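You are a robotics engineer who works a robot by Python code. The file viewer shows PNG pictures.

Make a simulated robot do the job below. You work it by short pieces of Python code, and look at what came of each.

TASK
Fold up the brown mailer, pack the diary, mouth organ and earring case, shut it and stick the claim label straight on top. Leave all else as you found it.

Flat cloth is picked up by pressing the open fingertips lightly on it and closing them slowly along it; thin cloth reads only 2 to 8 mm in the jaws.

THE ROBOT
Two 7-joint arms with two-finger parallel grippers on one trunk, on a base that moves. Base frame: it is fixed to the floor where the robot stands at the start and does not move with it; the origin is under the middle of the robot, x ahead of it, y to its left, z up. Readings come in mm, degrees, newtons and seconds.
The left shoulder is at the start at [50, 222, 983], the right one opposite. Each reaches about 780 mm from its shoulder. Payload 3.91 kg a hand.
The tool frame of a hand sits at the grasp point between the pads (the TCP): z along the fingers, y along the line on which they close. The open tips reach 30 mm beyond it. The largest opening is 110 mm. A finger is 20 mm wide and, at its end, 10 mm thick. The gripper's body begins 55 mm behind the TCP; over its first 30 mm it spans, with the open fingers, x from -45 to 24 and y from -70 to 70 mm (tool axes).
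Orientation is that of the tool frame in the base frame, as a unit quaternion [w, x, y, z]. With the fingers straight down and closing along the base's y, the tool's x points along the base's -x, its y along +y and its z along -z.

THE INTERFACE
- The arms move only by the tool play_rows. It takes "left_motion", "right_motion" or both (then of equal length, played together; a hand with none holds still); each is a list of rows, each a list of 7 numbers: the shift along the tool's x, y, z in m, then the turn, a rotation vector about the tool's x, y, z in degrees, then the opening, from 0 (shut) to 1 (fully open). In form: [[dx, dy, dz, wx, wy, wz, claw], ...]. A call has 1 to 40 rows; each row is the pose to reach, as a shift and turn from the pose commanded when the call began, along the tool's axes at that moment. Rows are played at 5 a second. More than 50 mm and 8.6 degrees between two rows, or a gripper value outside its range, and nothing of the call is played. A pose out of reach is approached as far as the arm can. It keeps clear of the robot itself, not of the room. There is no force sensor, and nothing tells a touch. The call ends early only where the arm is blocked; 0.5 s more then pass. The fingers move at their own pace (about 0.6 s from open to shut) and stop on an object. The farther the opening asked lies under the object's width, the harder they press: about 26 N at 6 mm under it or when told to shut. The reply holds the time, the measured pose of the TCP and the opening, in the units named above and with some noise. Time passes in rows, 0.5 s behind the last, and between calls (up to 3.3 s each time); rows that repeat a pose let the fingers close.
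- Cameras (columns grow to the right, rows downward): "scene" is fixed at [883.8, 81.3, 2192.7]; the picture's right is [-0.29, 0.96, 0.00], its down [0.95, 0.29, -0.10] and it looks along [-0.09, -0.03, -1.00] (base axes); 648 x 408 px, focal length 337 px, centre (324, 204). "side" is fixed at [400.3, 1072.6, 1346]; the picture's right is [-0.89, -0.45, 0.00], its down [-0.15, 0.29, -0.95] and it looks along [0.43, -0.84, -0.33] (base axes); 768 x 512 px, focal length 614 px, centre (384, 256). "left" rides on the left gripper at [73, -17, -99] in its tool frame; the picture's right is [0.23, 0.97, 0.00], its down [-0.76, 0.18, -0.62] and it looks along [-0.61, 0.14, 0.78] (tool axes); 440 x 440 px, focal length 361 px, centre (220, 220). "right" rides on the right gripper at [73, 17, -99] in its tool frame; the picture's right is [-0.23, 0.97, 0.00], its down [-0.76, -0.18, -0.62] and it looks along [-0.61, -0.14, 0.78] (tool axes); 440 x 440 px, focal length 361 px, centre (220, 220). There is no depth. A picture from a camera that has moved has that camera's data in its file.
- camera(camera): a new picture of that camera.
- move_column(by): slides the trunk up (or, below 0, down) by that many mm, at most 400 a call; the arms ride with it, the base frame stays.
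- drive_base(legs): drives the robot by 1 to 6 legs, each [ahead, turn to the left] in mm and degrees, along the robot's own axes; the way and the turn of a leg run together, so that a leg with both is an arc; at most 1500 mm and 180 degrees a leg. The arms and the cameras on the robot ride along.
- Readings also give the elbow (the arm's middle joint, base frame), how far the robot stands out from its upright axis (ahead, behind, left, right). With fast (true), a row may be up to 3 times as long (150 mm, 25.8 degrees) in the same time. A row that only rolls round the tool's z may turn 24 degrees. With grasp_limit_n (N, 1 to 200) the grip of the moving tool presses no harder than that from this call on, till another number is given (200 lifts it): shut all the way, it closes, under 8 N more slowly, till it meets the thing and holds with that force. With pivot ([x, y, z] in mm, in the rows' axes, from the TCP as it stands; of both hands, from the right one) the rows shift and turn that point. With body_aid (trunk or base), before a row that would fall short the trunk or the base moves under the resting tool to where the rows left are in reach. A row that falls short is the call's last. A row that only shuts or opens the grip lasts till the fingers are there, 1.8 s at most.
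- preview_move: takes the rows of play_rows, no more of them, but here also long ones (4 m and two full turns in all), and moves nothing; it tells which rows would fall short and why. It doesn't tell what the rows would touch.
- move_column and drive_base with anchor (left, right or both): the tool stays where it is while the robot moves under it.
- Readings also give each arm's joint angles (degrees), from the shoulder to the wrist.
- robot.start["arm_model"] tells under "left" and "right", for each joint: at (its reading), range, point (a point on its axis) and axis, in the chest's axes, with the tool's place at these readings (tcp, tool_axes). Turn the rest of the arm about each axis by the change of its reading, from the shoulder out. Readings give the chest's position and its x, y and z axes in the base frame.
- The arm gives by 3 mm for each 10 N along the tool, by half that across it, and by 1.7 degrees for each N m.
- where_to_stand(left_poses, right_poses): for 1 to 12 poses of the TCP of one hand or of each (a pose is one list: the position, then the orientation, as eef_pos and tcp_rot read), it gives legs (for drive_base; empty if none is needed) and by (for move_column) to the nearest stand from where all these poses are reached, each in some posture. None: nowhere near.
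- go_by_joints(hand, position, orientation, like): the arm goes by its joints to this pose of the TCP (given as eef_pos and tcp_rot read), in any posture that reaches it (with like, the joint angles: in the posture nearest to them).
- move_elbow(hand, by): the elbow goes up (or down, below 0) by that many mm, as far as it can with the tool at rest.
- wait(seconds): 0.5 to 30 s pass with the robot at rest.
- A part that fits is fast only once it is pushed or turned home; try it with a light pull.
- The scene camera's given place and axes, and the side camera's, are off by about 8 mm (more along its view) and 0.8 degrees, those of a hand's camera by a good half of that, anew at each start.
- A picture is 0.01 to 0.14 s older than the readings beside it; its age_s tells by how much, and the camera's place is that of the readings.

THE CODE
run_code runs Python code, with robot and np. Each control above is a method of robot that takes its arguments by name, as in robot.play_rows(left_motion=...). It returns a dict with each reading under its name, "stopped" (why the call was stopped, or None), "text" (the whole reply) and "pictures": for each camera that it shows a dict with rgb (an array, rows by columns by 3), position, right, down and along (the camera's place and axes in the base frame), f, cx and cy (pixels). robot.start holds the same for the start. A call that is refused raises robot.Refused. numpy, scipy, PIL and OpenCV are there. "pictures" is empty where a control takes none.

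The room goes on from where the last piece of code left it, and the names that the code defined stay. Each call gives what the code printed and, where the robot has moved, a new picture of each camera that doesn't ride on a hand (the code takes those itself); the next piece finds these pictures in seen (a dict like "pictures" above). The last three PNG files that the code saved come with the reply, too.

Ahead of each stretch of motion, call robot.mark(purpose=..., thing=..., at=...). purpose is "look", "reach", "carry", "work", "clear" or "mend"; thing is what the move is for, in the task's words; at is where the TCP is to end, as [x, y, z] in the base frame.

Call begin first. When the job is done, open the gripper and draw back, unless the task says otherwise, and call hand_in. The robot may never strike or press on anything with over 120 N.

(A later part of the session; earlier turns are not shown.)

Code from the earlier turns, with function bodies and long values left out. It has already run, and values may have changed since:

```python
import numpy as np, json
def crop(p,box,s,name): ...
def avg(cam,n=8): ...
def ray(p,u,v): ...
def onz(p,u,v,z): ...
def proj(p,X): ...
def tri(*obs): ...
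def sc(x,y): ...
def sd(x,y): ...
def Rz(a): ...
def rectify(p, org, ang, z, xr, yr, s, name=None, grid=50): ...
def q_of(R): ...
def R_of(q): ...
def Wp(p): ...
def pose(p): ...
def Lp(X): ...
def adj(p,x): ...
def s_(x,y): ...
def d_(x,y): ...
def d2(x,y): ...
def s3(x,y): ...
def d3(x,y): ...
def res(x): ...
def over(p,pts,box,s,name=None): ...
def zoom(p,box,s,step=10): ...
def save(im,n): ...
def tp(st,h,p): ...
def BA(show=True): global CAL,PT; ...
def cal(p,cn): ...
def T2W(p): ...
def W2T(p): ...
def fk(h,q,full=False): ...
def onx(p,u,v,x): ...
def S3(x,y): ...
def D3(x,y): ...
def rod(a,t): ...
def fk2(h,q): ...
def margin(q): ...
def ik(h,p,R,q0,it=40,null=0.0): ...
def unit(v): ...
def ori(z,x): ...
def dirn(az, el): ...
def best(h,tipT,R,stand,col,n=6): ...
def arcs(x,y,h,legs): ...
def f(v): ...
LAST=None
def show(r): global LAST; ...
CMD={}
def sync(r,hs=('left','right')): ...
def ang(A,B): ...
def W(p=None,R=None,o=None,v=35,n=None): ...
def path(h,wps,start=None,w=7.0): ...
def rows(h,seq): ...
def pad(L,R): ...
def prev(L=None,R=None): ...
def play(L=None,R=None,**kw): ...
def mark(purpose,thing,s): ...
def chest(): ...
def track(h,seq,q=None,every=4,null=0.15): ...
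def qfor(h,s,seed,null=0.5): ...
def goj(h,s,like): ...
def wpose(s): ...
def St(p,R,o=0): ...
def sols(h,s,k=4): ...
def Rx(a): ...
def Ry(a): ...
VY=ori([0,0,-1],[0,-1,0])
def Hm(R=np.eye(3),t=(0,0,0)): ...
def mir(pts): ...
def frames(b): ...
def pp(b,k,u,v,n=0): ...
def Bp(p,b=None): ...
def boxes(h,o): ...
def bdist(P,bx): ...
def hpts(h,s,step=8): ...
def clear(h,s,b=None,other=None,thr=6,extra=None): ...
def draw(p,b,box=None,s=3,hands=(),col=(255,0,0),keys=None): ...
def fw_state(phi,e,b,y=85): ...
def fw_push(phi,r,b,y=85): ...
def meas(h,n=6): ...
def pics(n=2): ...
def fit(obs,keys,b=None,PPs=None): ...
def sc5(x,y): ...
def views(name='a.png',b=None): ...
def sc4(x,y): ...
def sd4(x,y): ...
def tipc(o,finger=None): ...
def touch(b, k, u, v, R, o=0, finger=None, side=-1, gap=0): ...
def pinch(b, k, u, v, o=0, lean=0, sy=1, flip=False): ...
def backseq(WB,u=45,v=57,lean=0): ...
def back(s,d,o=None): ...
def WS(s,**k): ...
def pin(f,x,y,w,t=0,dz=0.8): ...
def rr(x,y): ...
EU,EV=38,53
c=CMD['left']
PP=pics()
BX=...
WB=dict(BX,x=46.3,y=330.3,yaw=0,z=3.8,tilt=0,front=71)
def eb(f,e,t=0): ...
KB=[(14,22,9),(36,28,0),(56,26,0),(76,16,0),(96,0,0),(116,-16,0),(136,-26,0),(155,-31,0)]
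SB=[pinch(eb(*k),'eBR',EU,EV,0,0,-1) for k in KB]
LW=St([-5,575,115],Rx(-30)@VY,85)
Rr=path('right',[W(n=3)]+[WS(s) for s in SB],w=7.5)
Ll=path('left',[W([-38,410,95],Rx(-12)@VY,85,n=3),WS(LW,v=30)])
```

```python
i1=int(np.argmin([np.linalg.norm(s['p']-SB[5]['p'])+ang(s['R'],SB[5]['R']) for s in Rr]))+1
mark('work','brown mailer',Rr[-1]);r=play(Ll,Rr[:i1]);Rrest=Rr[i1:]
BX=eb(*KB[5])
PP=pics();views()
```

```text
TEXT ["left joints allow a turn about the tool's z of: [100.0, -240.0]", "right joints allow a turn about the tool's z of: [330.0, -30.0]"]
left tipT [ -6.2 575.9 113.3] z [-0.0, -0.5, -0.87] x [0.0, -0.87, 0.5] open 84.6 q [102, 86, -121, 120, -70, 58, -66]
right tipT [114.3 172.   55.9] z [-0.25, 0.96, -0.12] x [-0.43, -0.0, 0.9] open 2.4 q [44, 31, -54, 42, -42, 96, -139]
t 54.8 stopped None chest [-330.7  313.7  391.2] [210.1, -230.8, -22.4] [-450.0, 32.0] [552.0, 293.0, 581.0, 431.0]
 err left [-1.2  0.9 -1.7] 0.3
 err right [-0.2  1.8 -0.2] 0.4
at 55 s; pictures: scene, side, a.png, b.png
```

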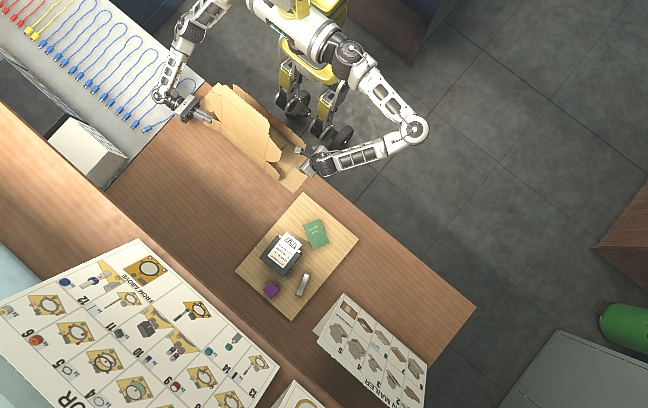

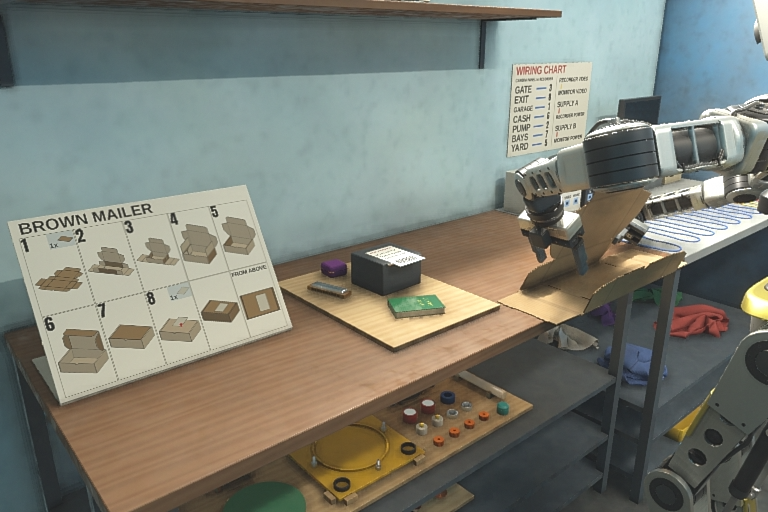

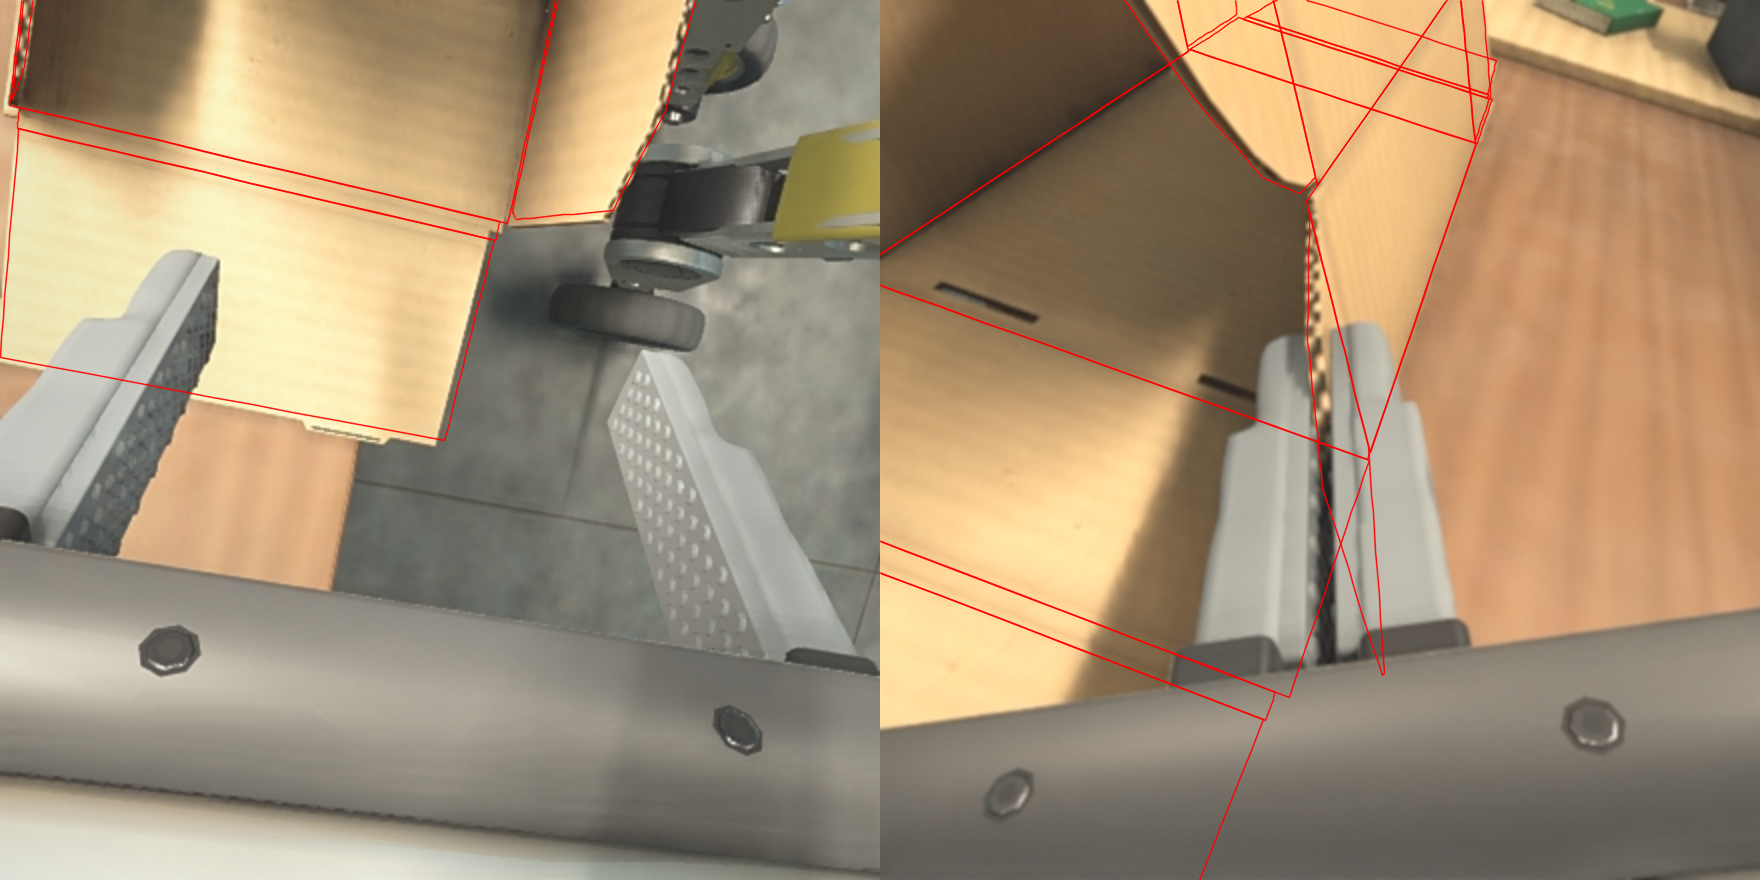

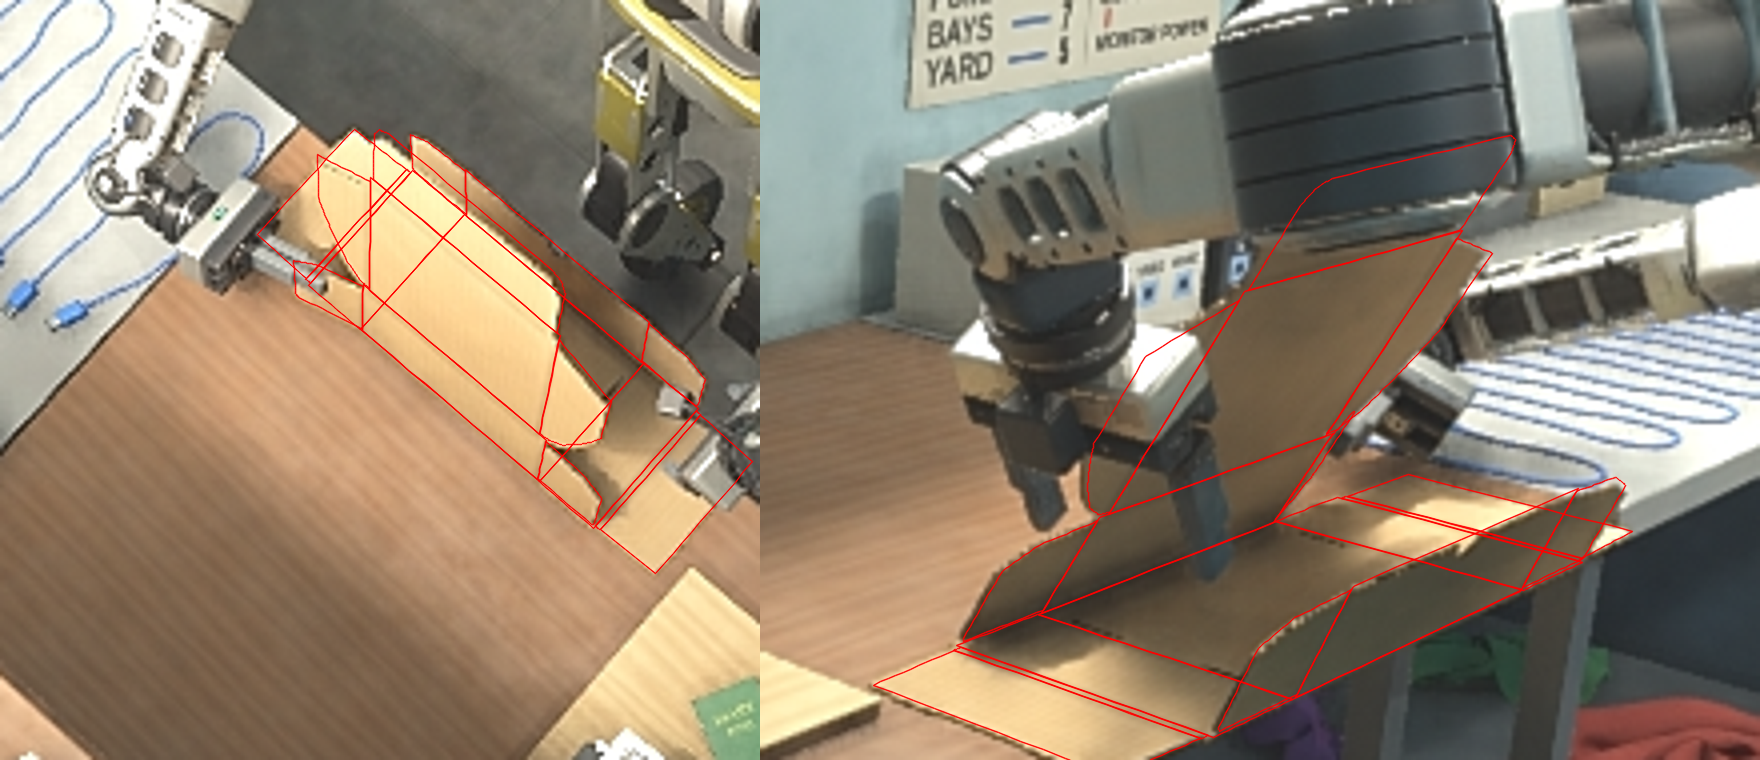

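```python
KB2=[(136,-26,0),(157,-31,0),(136,-26,0),(116,-16,0),(96,-2,0),(76,10,0)]
Rr=path('right',[WS(pinch(eb(*k),'eBR',EU,EV,0,0,-1)) for k in KB2],w=7.5)
HL=St([46+4,330+15,4.5],VY,72)
Ll=path('left',[W(n=len(Rr)-4),W([25,480,112],Rx(-16)@VY,78,n=4),W([46,375,75],Rx(-4)@VY,72,n=4),W([50,345,14],VY,72,n=3),W([50,345,-3],n=3)])
print(len(Rr),len(Ll),clear('left',HL,eb(76,10),Rr[-1],thr=15));track('left',Ll)
r=prev(Ll,Rr)
if 'every row is in reach' in r['text']:
    mark('work','brown mailer',Rr[-1]);r=play(Ll,Rr)
    BX=eb(76,10);PP=pics();views()
```

```text
23 33 tip+/base:1 tip-/base:1 tip+/table:4 tip-/table:4
  left 3 [  93.   86. -111.  121.  -71.   59.  -65.] m 23 e 0.0
  left 7 [  88.   86. -106.  121.  -71.   59.  -65.] m 23 e 0.0
  left 11 [  84.   86. -102.  121.  -72.   60.  -65.] m 23 e 0.0
  left 15 [ 81.  86. -98. 121. -72.  60. -65.] m 23 e 0.0
  left 19 [ 79.  84. -96. 122. -75.  60. -61.] m 22 e 0.0
  left 23 [ 82.  53. -96. 121. -95.  71. -21.] m 23 e 0.0
  left 27 [  80.   25. -101.  106. -103.   76.   -7.] m 38 e 0.0
  left 31 [  75.   19. -105.   97. -107.   73.   -7.] m 42 e 0.0
  left 32 [  74.   19. -105.   97. -108.   73.   -8.] m 42 e 0.0
preview 33 rows: every row is in reach
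TEXT ["left joints allow a turn about the tool's z of: [160.0, -180.0]", "right joints allow a turn about the tool's z of: [300.0, -80.0]"]
left tipT [ 49.8 342.8   7.5] z [-0.0, 0.0, -1.0] x [0.0, -1.0, -0.0] open 71.8 q [91, 12, -123, 97, -94, 57, -4]
right tipT [133.5 169.4  56.3] z [0.17, 0.98, -0.06] x [0.24, 0.01, 0.97] open 2.3 q [30, 42, -51, 65, -27, 66, -101]
t 62.3 stopped None chest [-331.7  313.8  390. ] [210.1, -230.8, -22.4] [-450.0, 32.0] [510.0, 293.0, 334.0, 482.0]
 err left [-0.2 -2.2 10.5] 0.1
 err right [-1.3 -0.  -0.5] 0.9
at 62 s; pictures: scene, side, a.png, b.png
```

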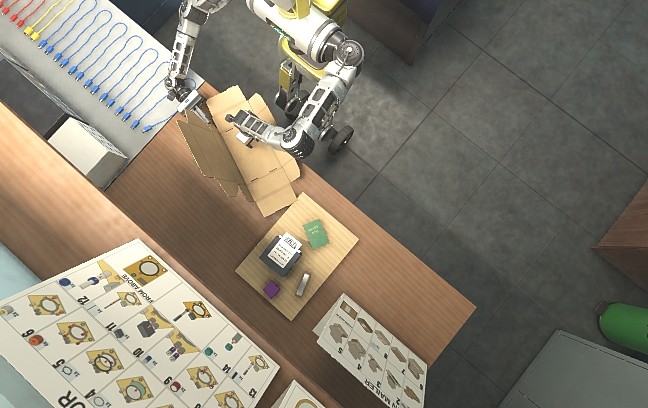

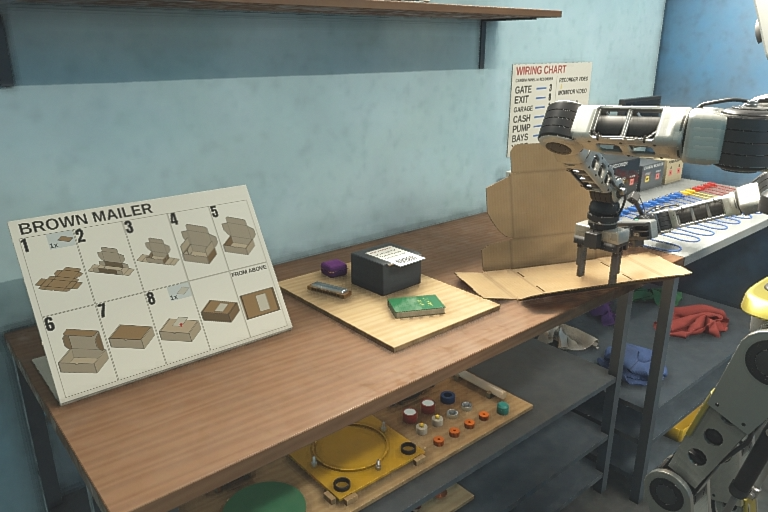

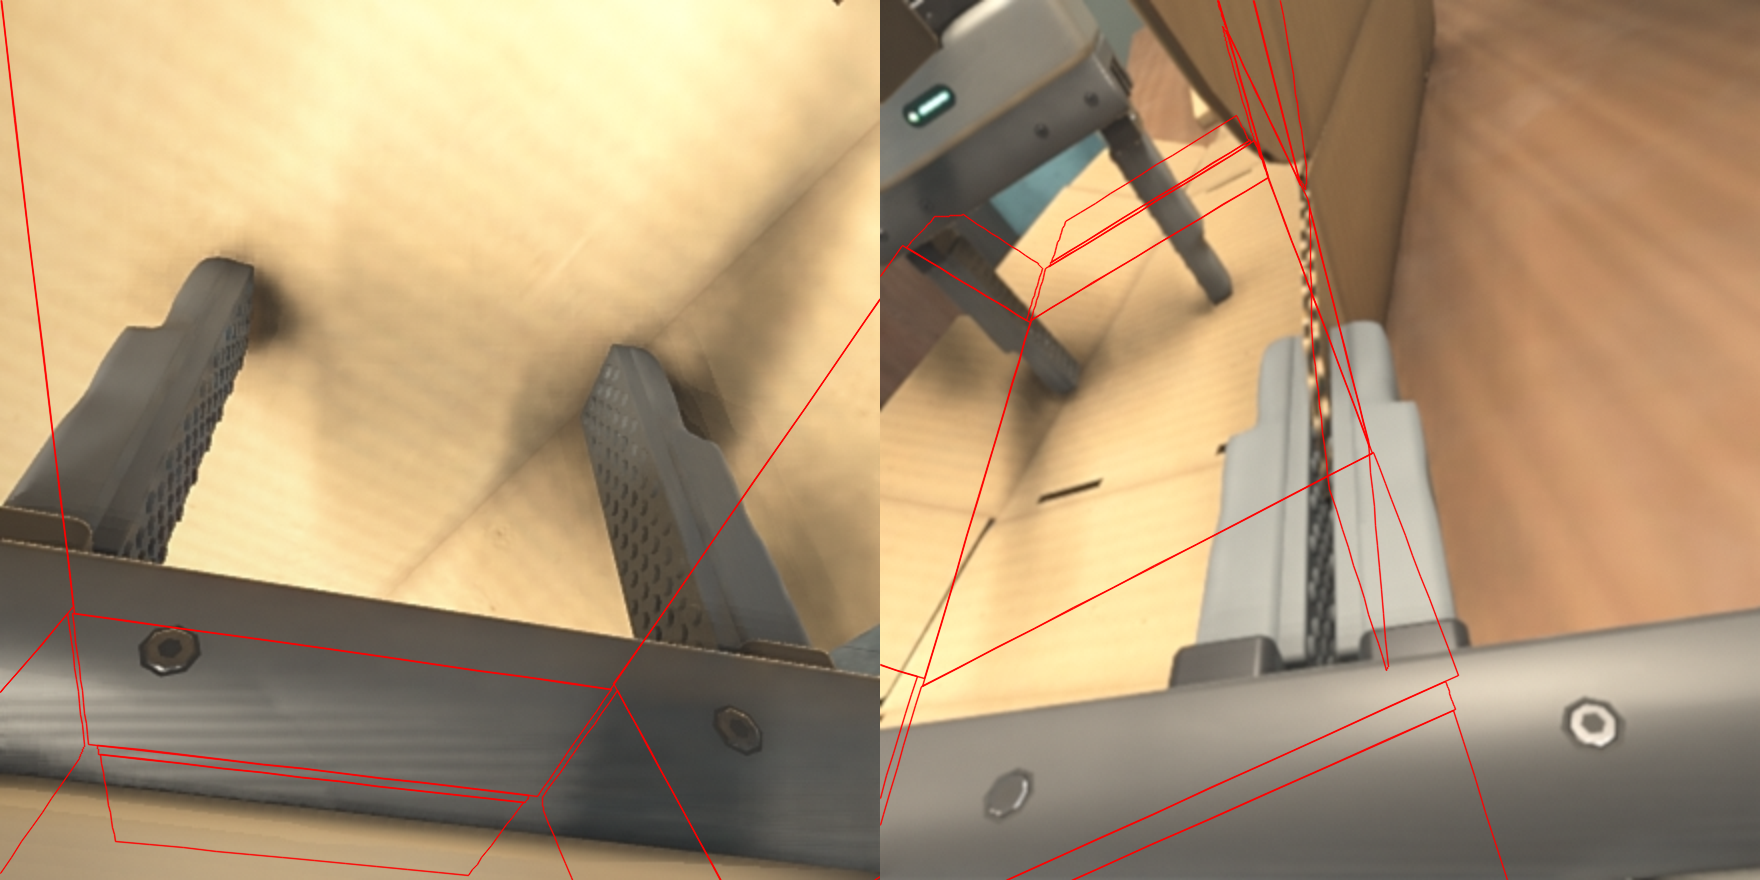

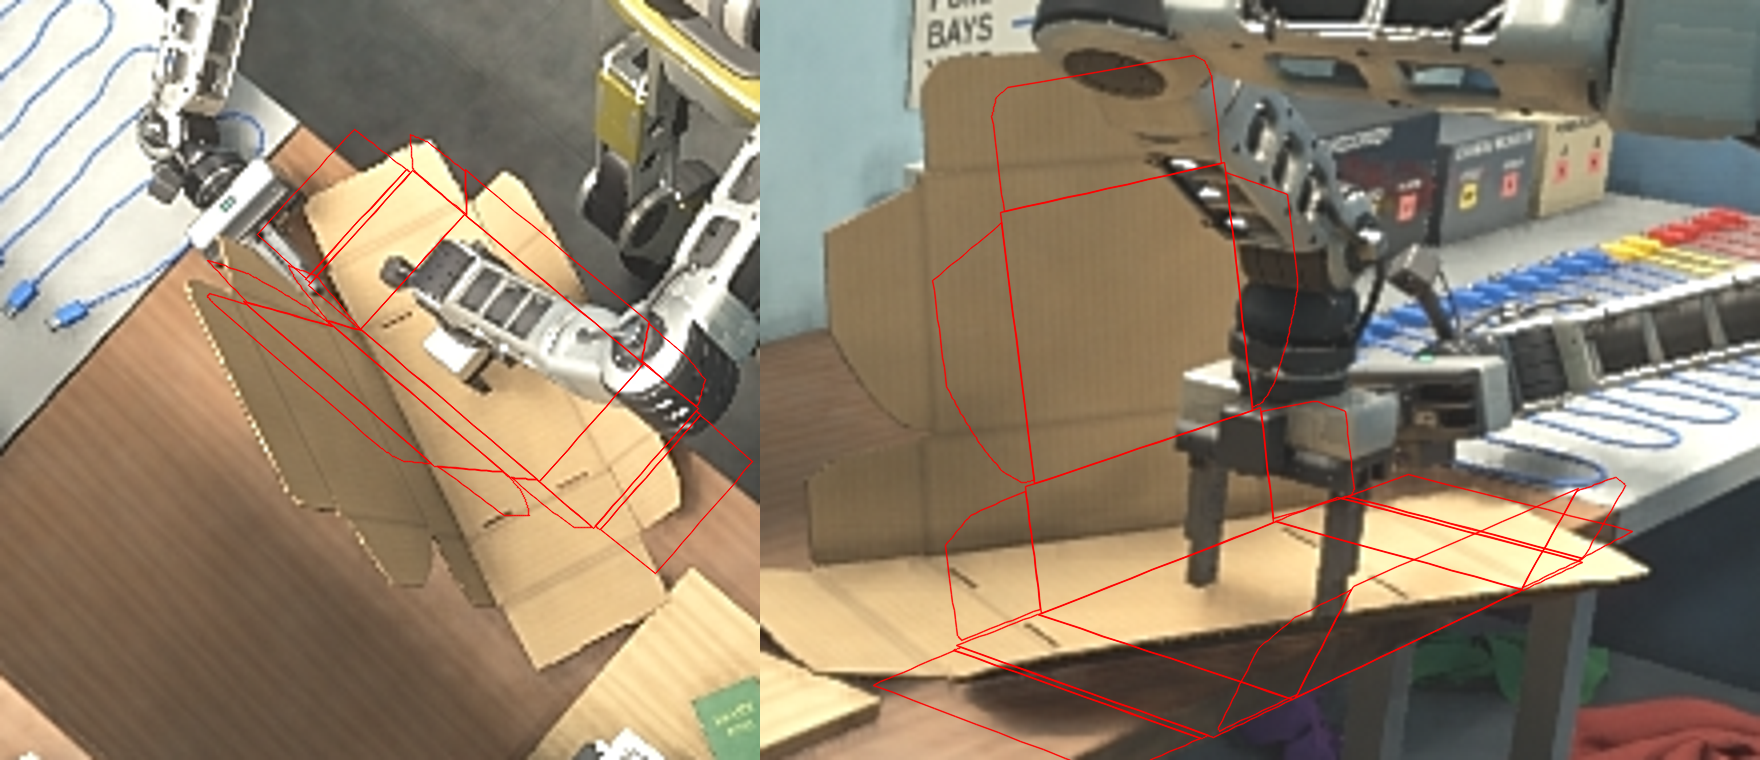

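```python
Ll=path('left',[W([58,345,22],None,55,n=2),W([68,348,88],None,50,n=4)])
mark('mend','brown mailer',Ll[-1]);r=play(Ll)
PP=pics()
BX.update(yaw=-22,x=97,y=351,front=60,back=76,eBR=-12)
views()
```

```text
TEXT ["left joints allow a turn about the tool's z of: [160.0, -180.0]"]
left tipT [ 67.8 348.2  87.3] z [0.0, 0.0, -1.0] x [0.0, -1.0, 0.0] open 49.8 q [99, 16, -117, 101, -85, 65, -9]
right tipT [136.6 169.8  58.3] z [0.17, 0.98, -0.04] x [0.25, -0.0, 0.97] open 2.3 q [29, 42, -51, 65, -27, 67, -101]
t 64.3 stopped None chest [-329.9  313.5  391.1] [210.1, -230.8, -22.4] [-450.0, 32.0] [511.0, 293.0, 352.0, 481.0]
 err left [-0.2  0.2 -0.7] 0.0
at 64 s; pictures: scene, side, a.png, b.png
```

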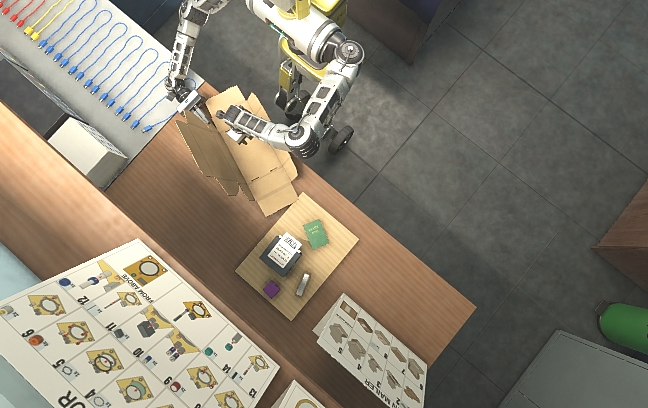

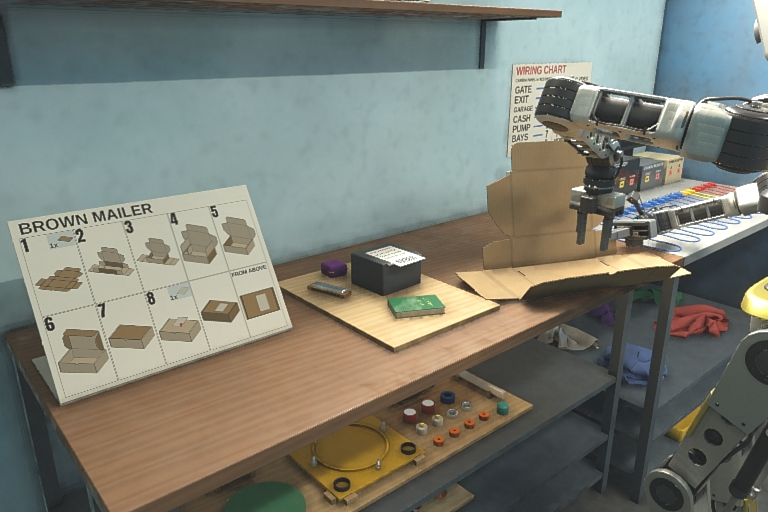

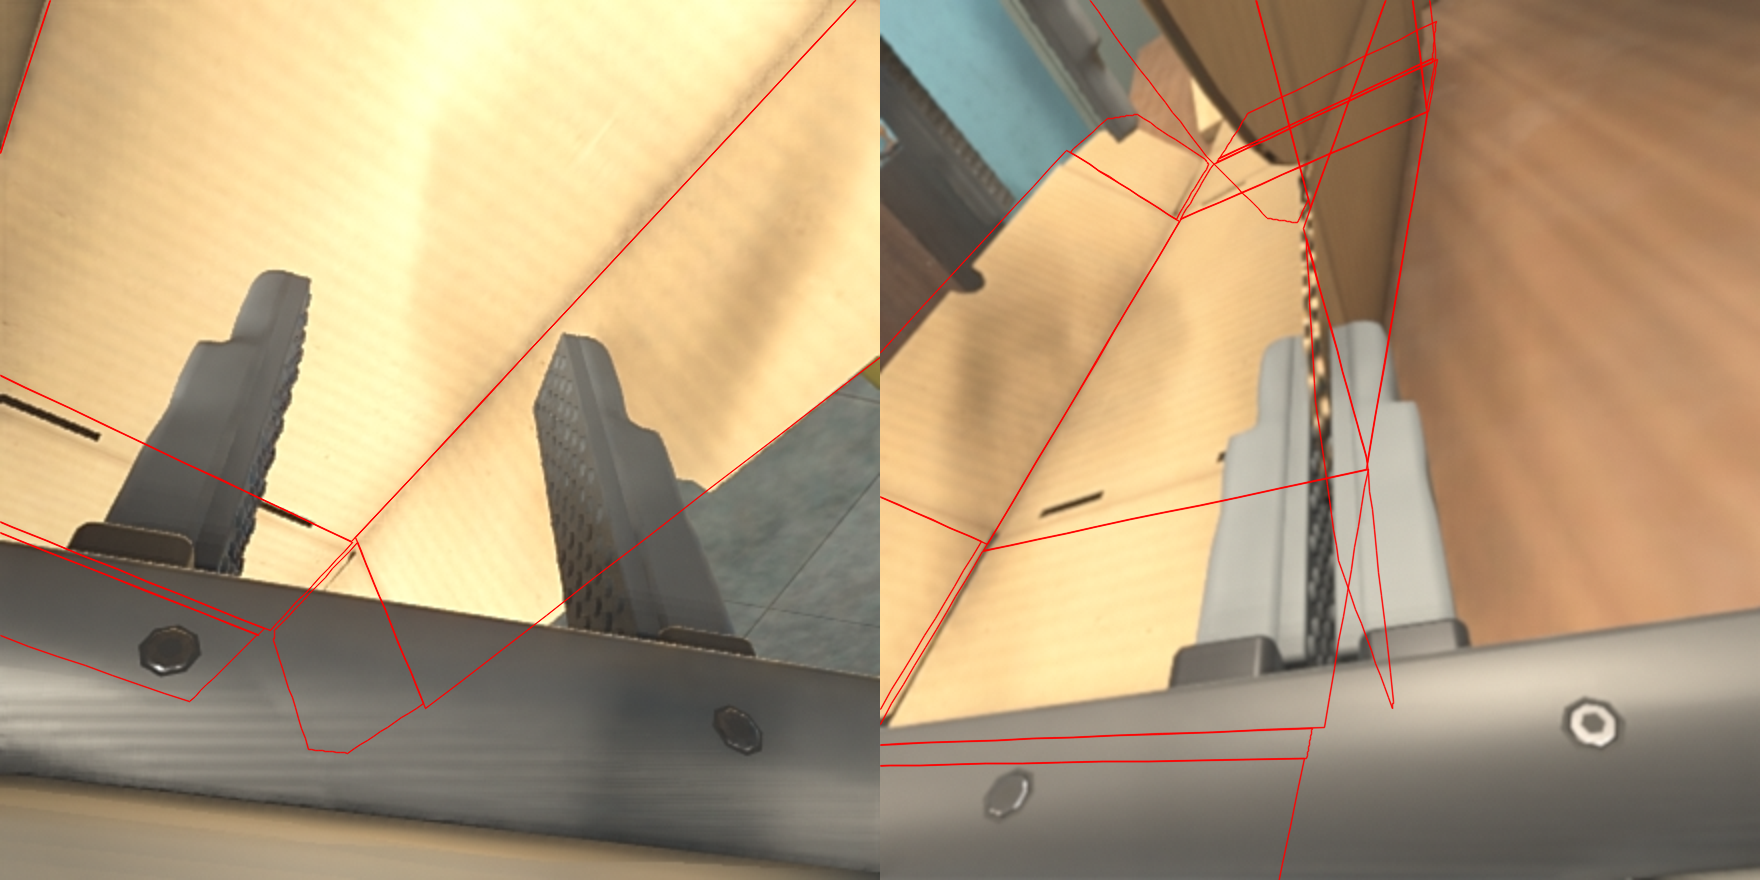

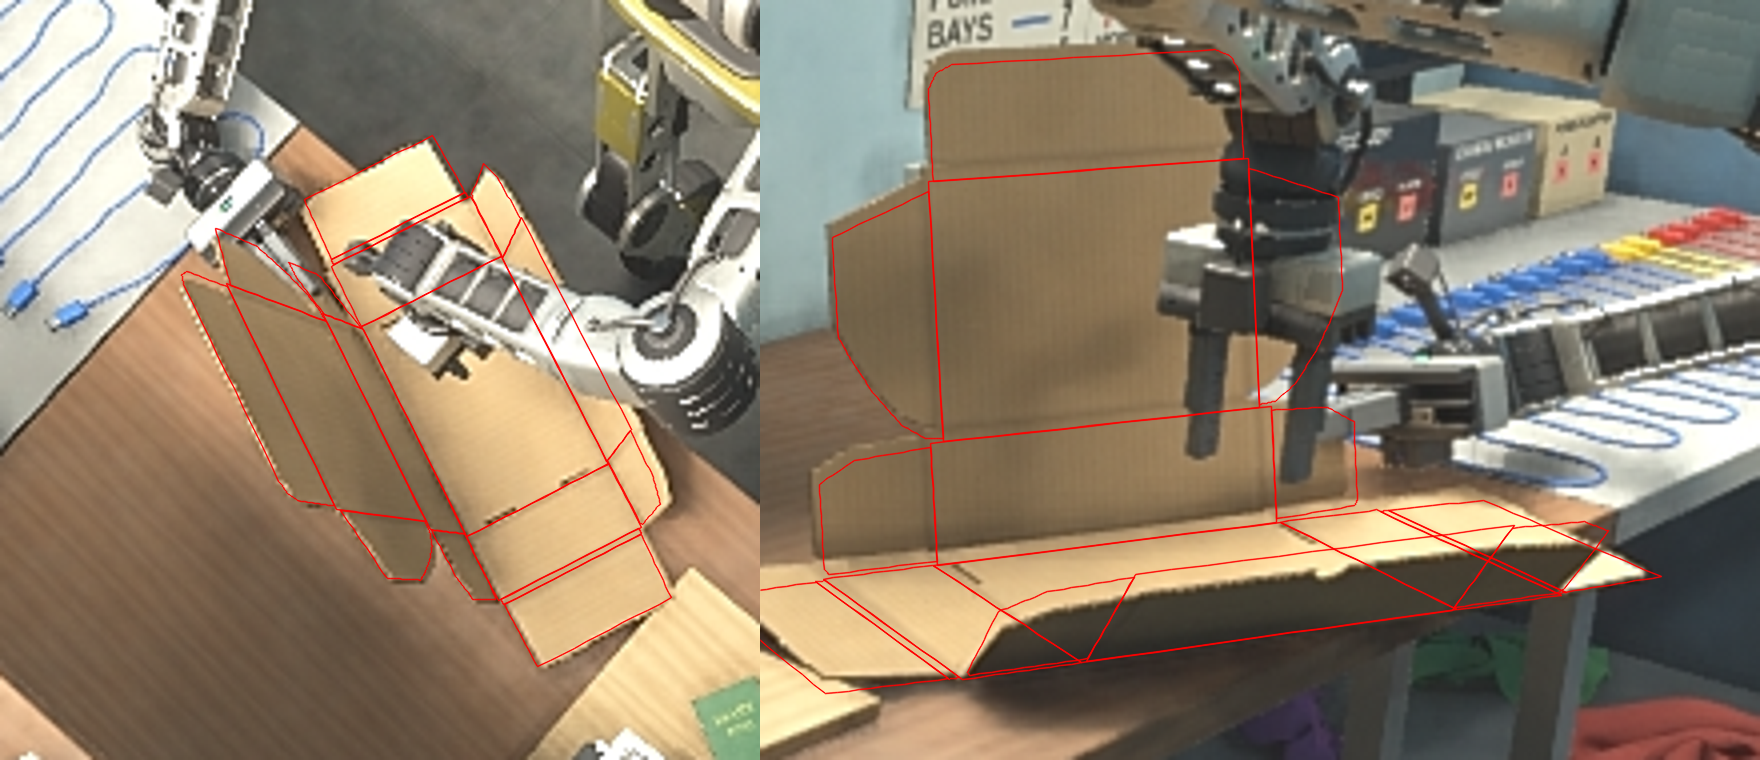

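```python
BX=fit([('right','base',-60.5,-120,*rr(1042,514)),('right','base',-27,-120,*rr(1102,494)),('right','base',-83,-123.5,*rr(995,537)),('left','base',27,120,98/2,437/2),('left','base',-60.5,120,311/2,524/2),('left','front',75,-12,712/2,490/2) if False else ('side','front',75,0,*sd4(1328,569)),('scene','inR',73.5,-76.5,*sc4(430,140)),('scene','inL',73.5,-76.5,*sc4(539,668)),('side','wL',67,-130,*sd4(826,225)),('side','eBL',77,-58,*sd4(811,474)),('scene','eFL',77,58,*sc4(672,497))],['x','y','yaw','z','front','back'],dict(BX,front=42))
g=pinch(eb(76,-14),'eBR',EU,EV,0,0,-1)
Rr=path('right',[WS(g,n=8)]);print(clear('right',g,eb(76,-14),CMD['left'],thr=10));prev(None,Rr)
mark('mend','brown mailer',Rr[-1]);r=play(None,Rr)
BX=dict(eb(76,-14),front=BX['front']);PP=pics();views()
```

```text
{'x': 101.0, 'y': 355.6, 'yaw': -20.5, 'z': 6.8, 'front': 48.4, 'back': 77.4} res [-1.4 -0.7  0.6  0.1 -0.8 -2.2 -0.6 -2.4 -0.1  0.3  2.2 -1.  -1.1  0.2  1.5  0.7 -0.1  2.3  0.1  2.2  0.2  1.1]
tip+/eBR:-0 tip-/eBR:-0 fin+/eBR:-0 fin-/eBR:-0 body/table:5 motor/table:-3 wrist/table:-8
preview 8 rows: right hand would fall short: row 7, 8 (row 7: the arm is stretched; short by 4.0 mm and 3.0 degrees; the last pose is in reach with the trunk moved by -150.0 mm; with body_aid the robot looks for a place from which the rows are in reach)
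TEXT ['right hand out of reach, approached as far as the arm can: row 7 (row 7: the arm is stretched; short by 4.0 mm and 3.0 degrees)', "right joints allow a turn about the tool's z of: [280.0, -60.0]"]
left tipT [ 67.9 348.3  87.3] z [0.0, 0.0, -1.0] x [0.0, -1.0, 0.0] open 49.8 q [99, 16, -117, 101, -85, 65, -9]
right tipT [145.2 170.2  53.4] z [-0.13, 0.99, 0.03] x [0.24, 0.0, 0.97] open 2.3 q [49, 20, -58, 14, -34, 105, -110]
t 66.9 stopped None chest [-329.9  313.6  391.1] [210.1, -230.8, -22.4] [-450.0, 32.0] [556.0, 293.0, 352.0, 401.0]
 err right [-4.9  0.3  0.4] 6.3
at 67 s; pictures: scene, side, a.png, b.png
```

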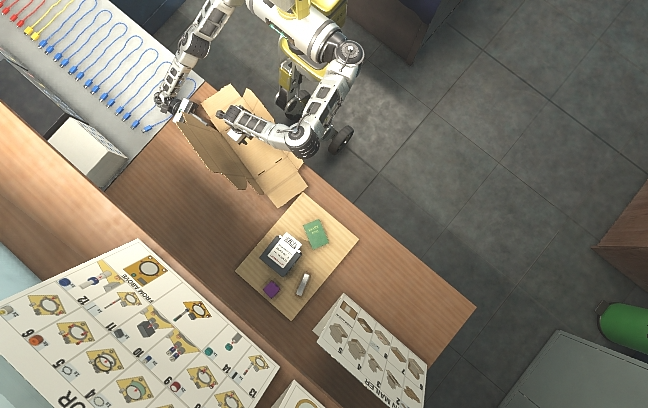

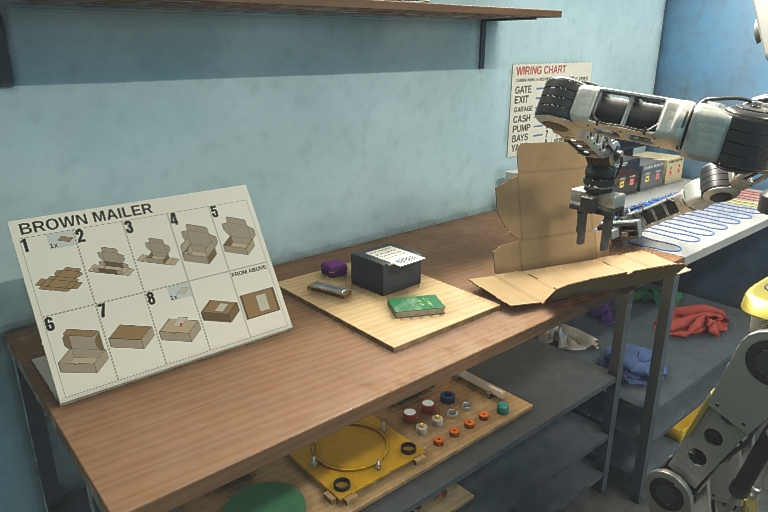

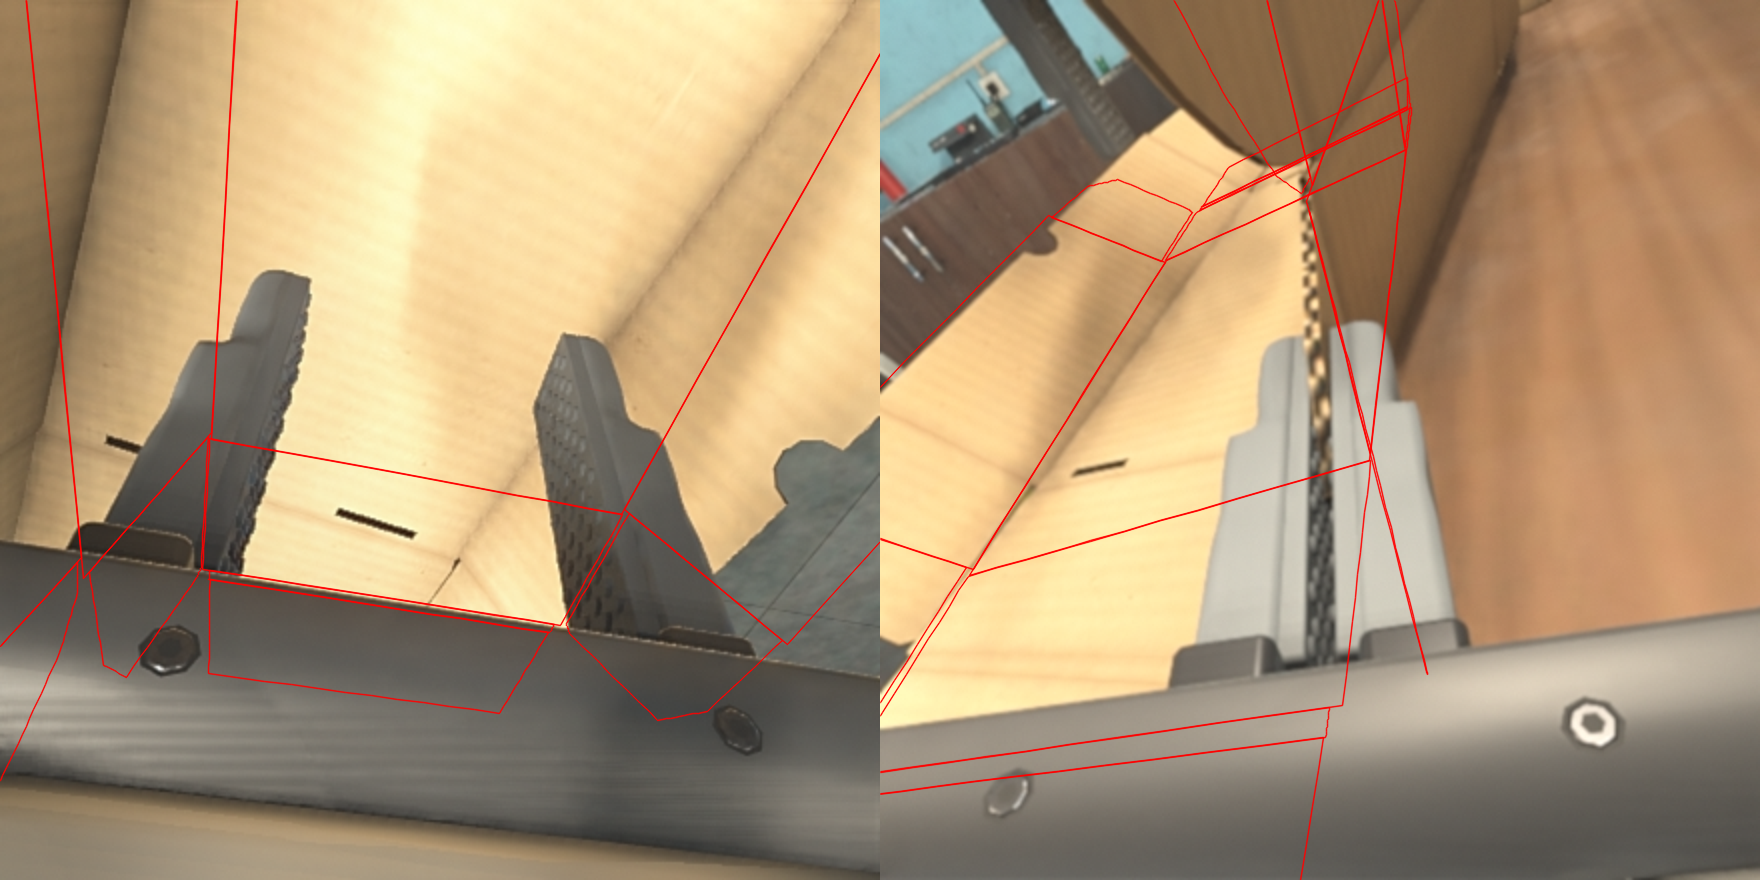

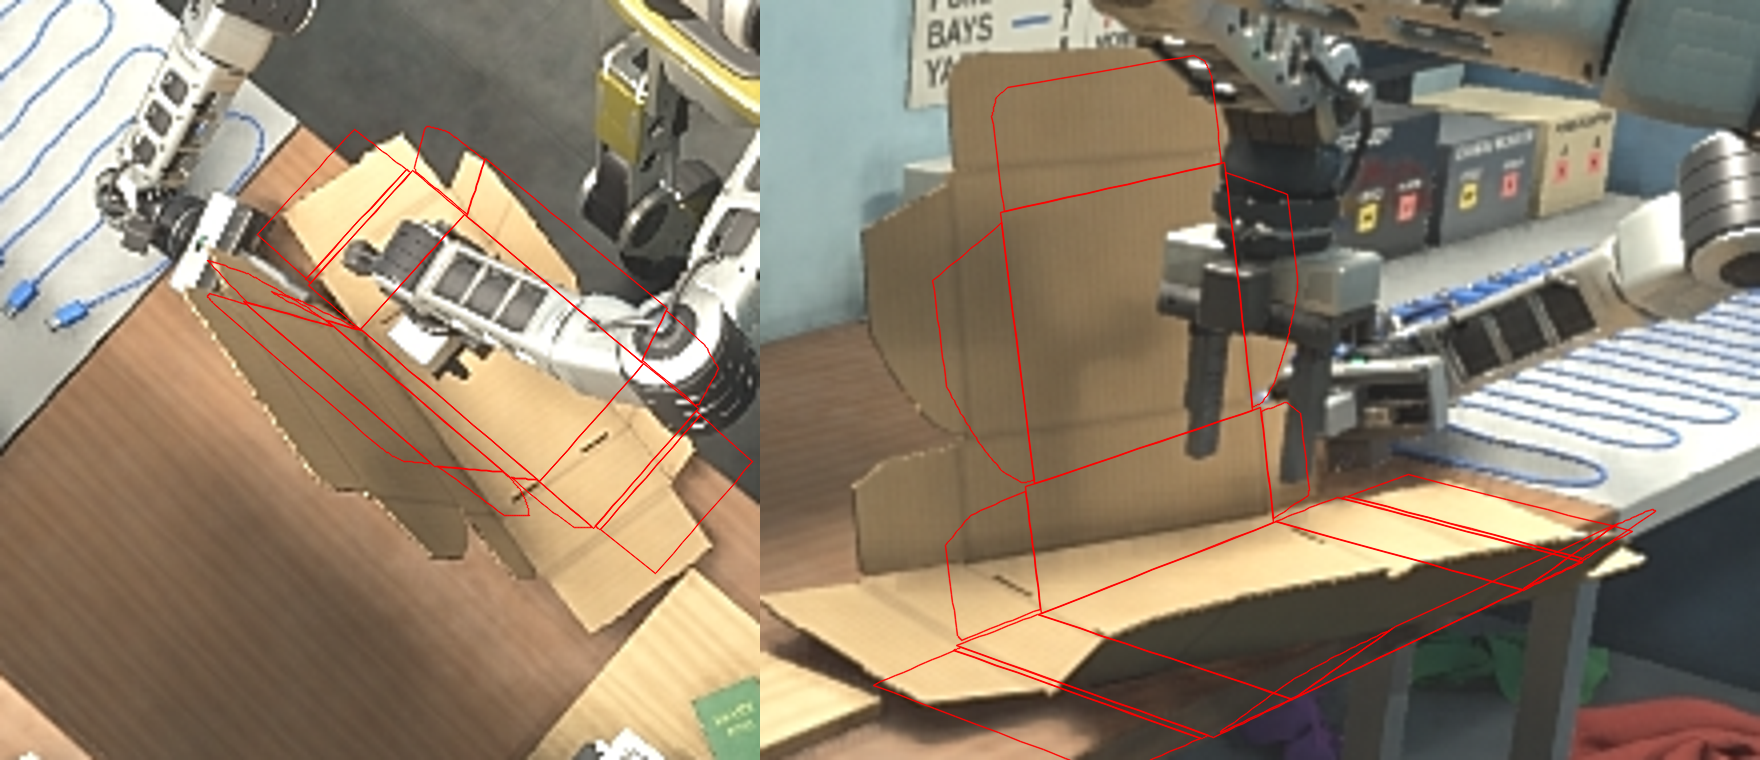

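```python
sync(LAST,['right']);CMD['right']['o']=0
c=CMD['right']
RW=ori(dirn(82,10),[0.2,0,1])
Rr=path('right',[W(c['p']+[0,0,1],None,22,n=2),W(c['p']+[4,-48,8],ori(dirn(91,3),[0.22,0,1]),22,n=4),W([160,100,70],RW,10,n=3)])
track('right',Rr,every=3)
def ok(L=None,R=None): return 'every row is in reach' in prev(L,R)['text']
if ok(None,Rr):
    mark('clear','brown mailer',Rr[-1]);r=play(None,Rr)
    BX.update(x=85,y=352,yaw=-13,eBR=-12,z=3.6);PP=pics();views()
```

```text
right 2 [  48.   23.  -59.   20.  -31.  102. -109.] m 13 e 0.0
  right 5 [  44.   35.  -59.   36.  -28.   92. -106.] m 23 e 0.0
  right 8 [  40.   46.  -58.   55.  -28.   75. -101.] m 40 e 0.0
preview 9 rows: every row is in reach
TEXT ["right joints allow a turn about the tool's z of: [290.0, -80.0]"]
left tipT [ 67.9 348.2  87.4] z [0.0, 0.0, -1.0] x [0.0, -1.0, 0.0] open 49.8 q [99, 17, -117, 101, -85, 65, -9]
right tipT [159.4 100.6  72.4] z [0.13, 0.98, -0.17] x [0.22, 0.14, 0.97] open 10.2 q [40, 46, -56, 54, -30, 77, -100]
t 69.4 stopped None chest [-330.8  313.7  389.1] [210.1, -230.8, -22.4] [-450.0, 32.0] [539.0, 293.0, 353.0, 494.0]
 err right [-0.6  0.6  2.4] 0.5
at 69 s; pictures: scene, side, a.png, b.png
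```

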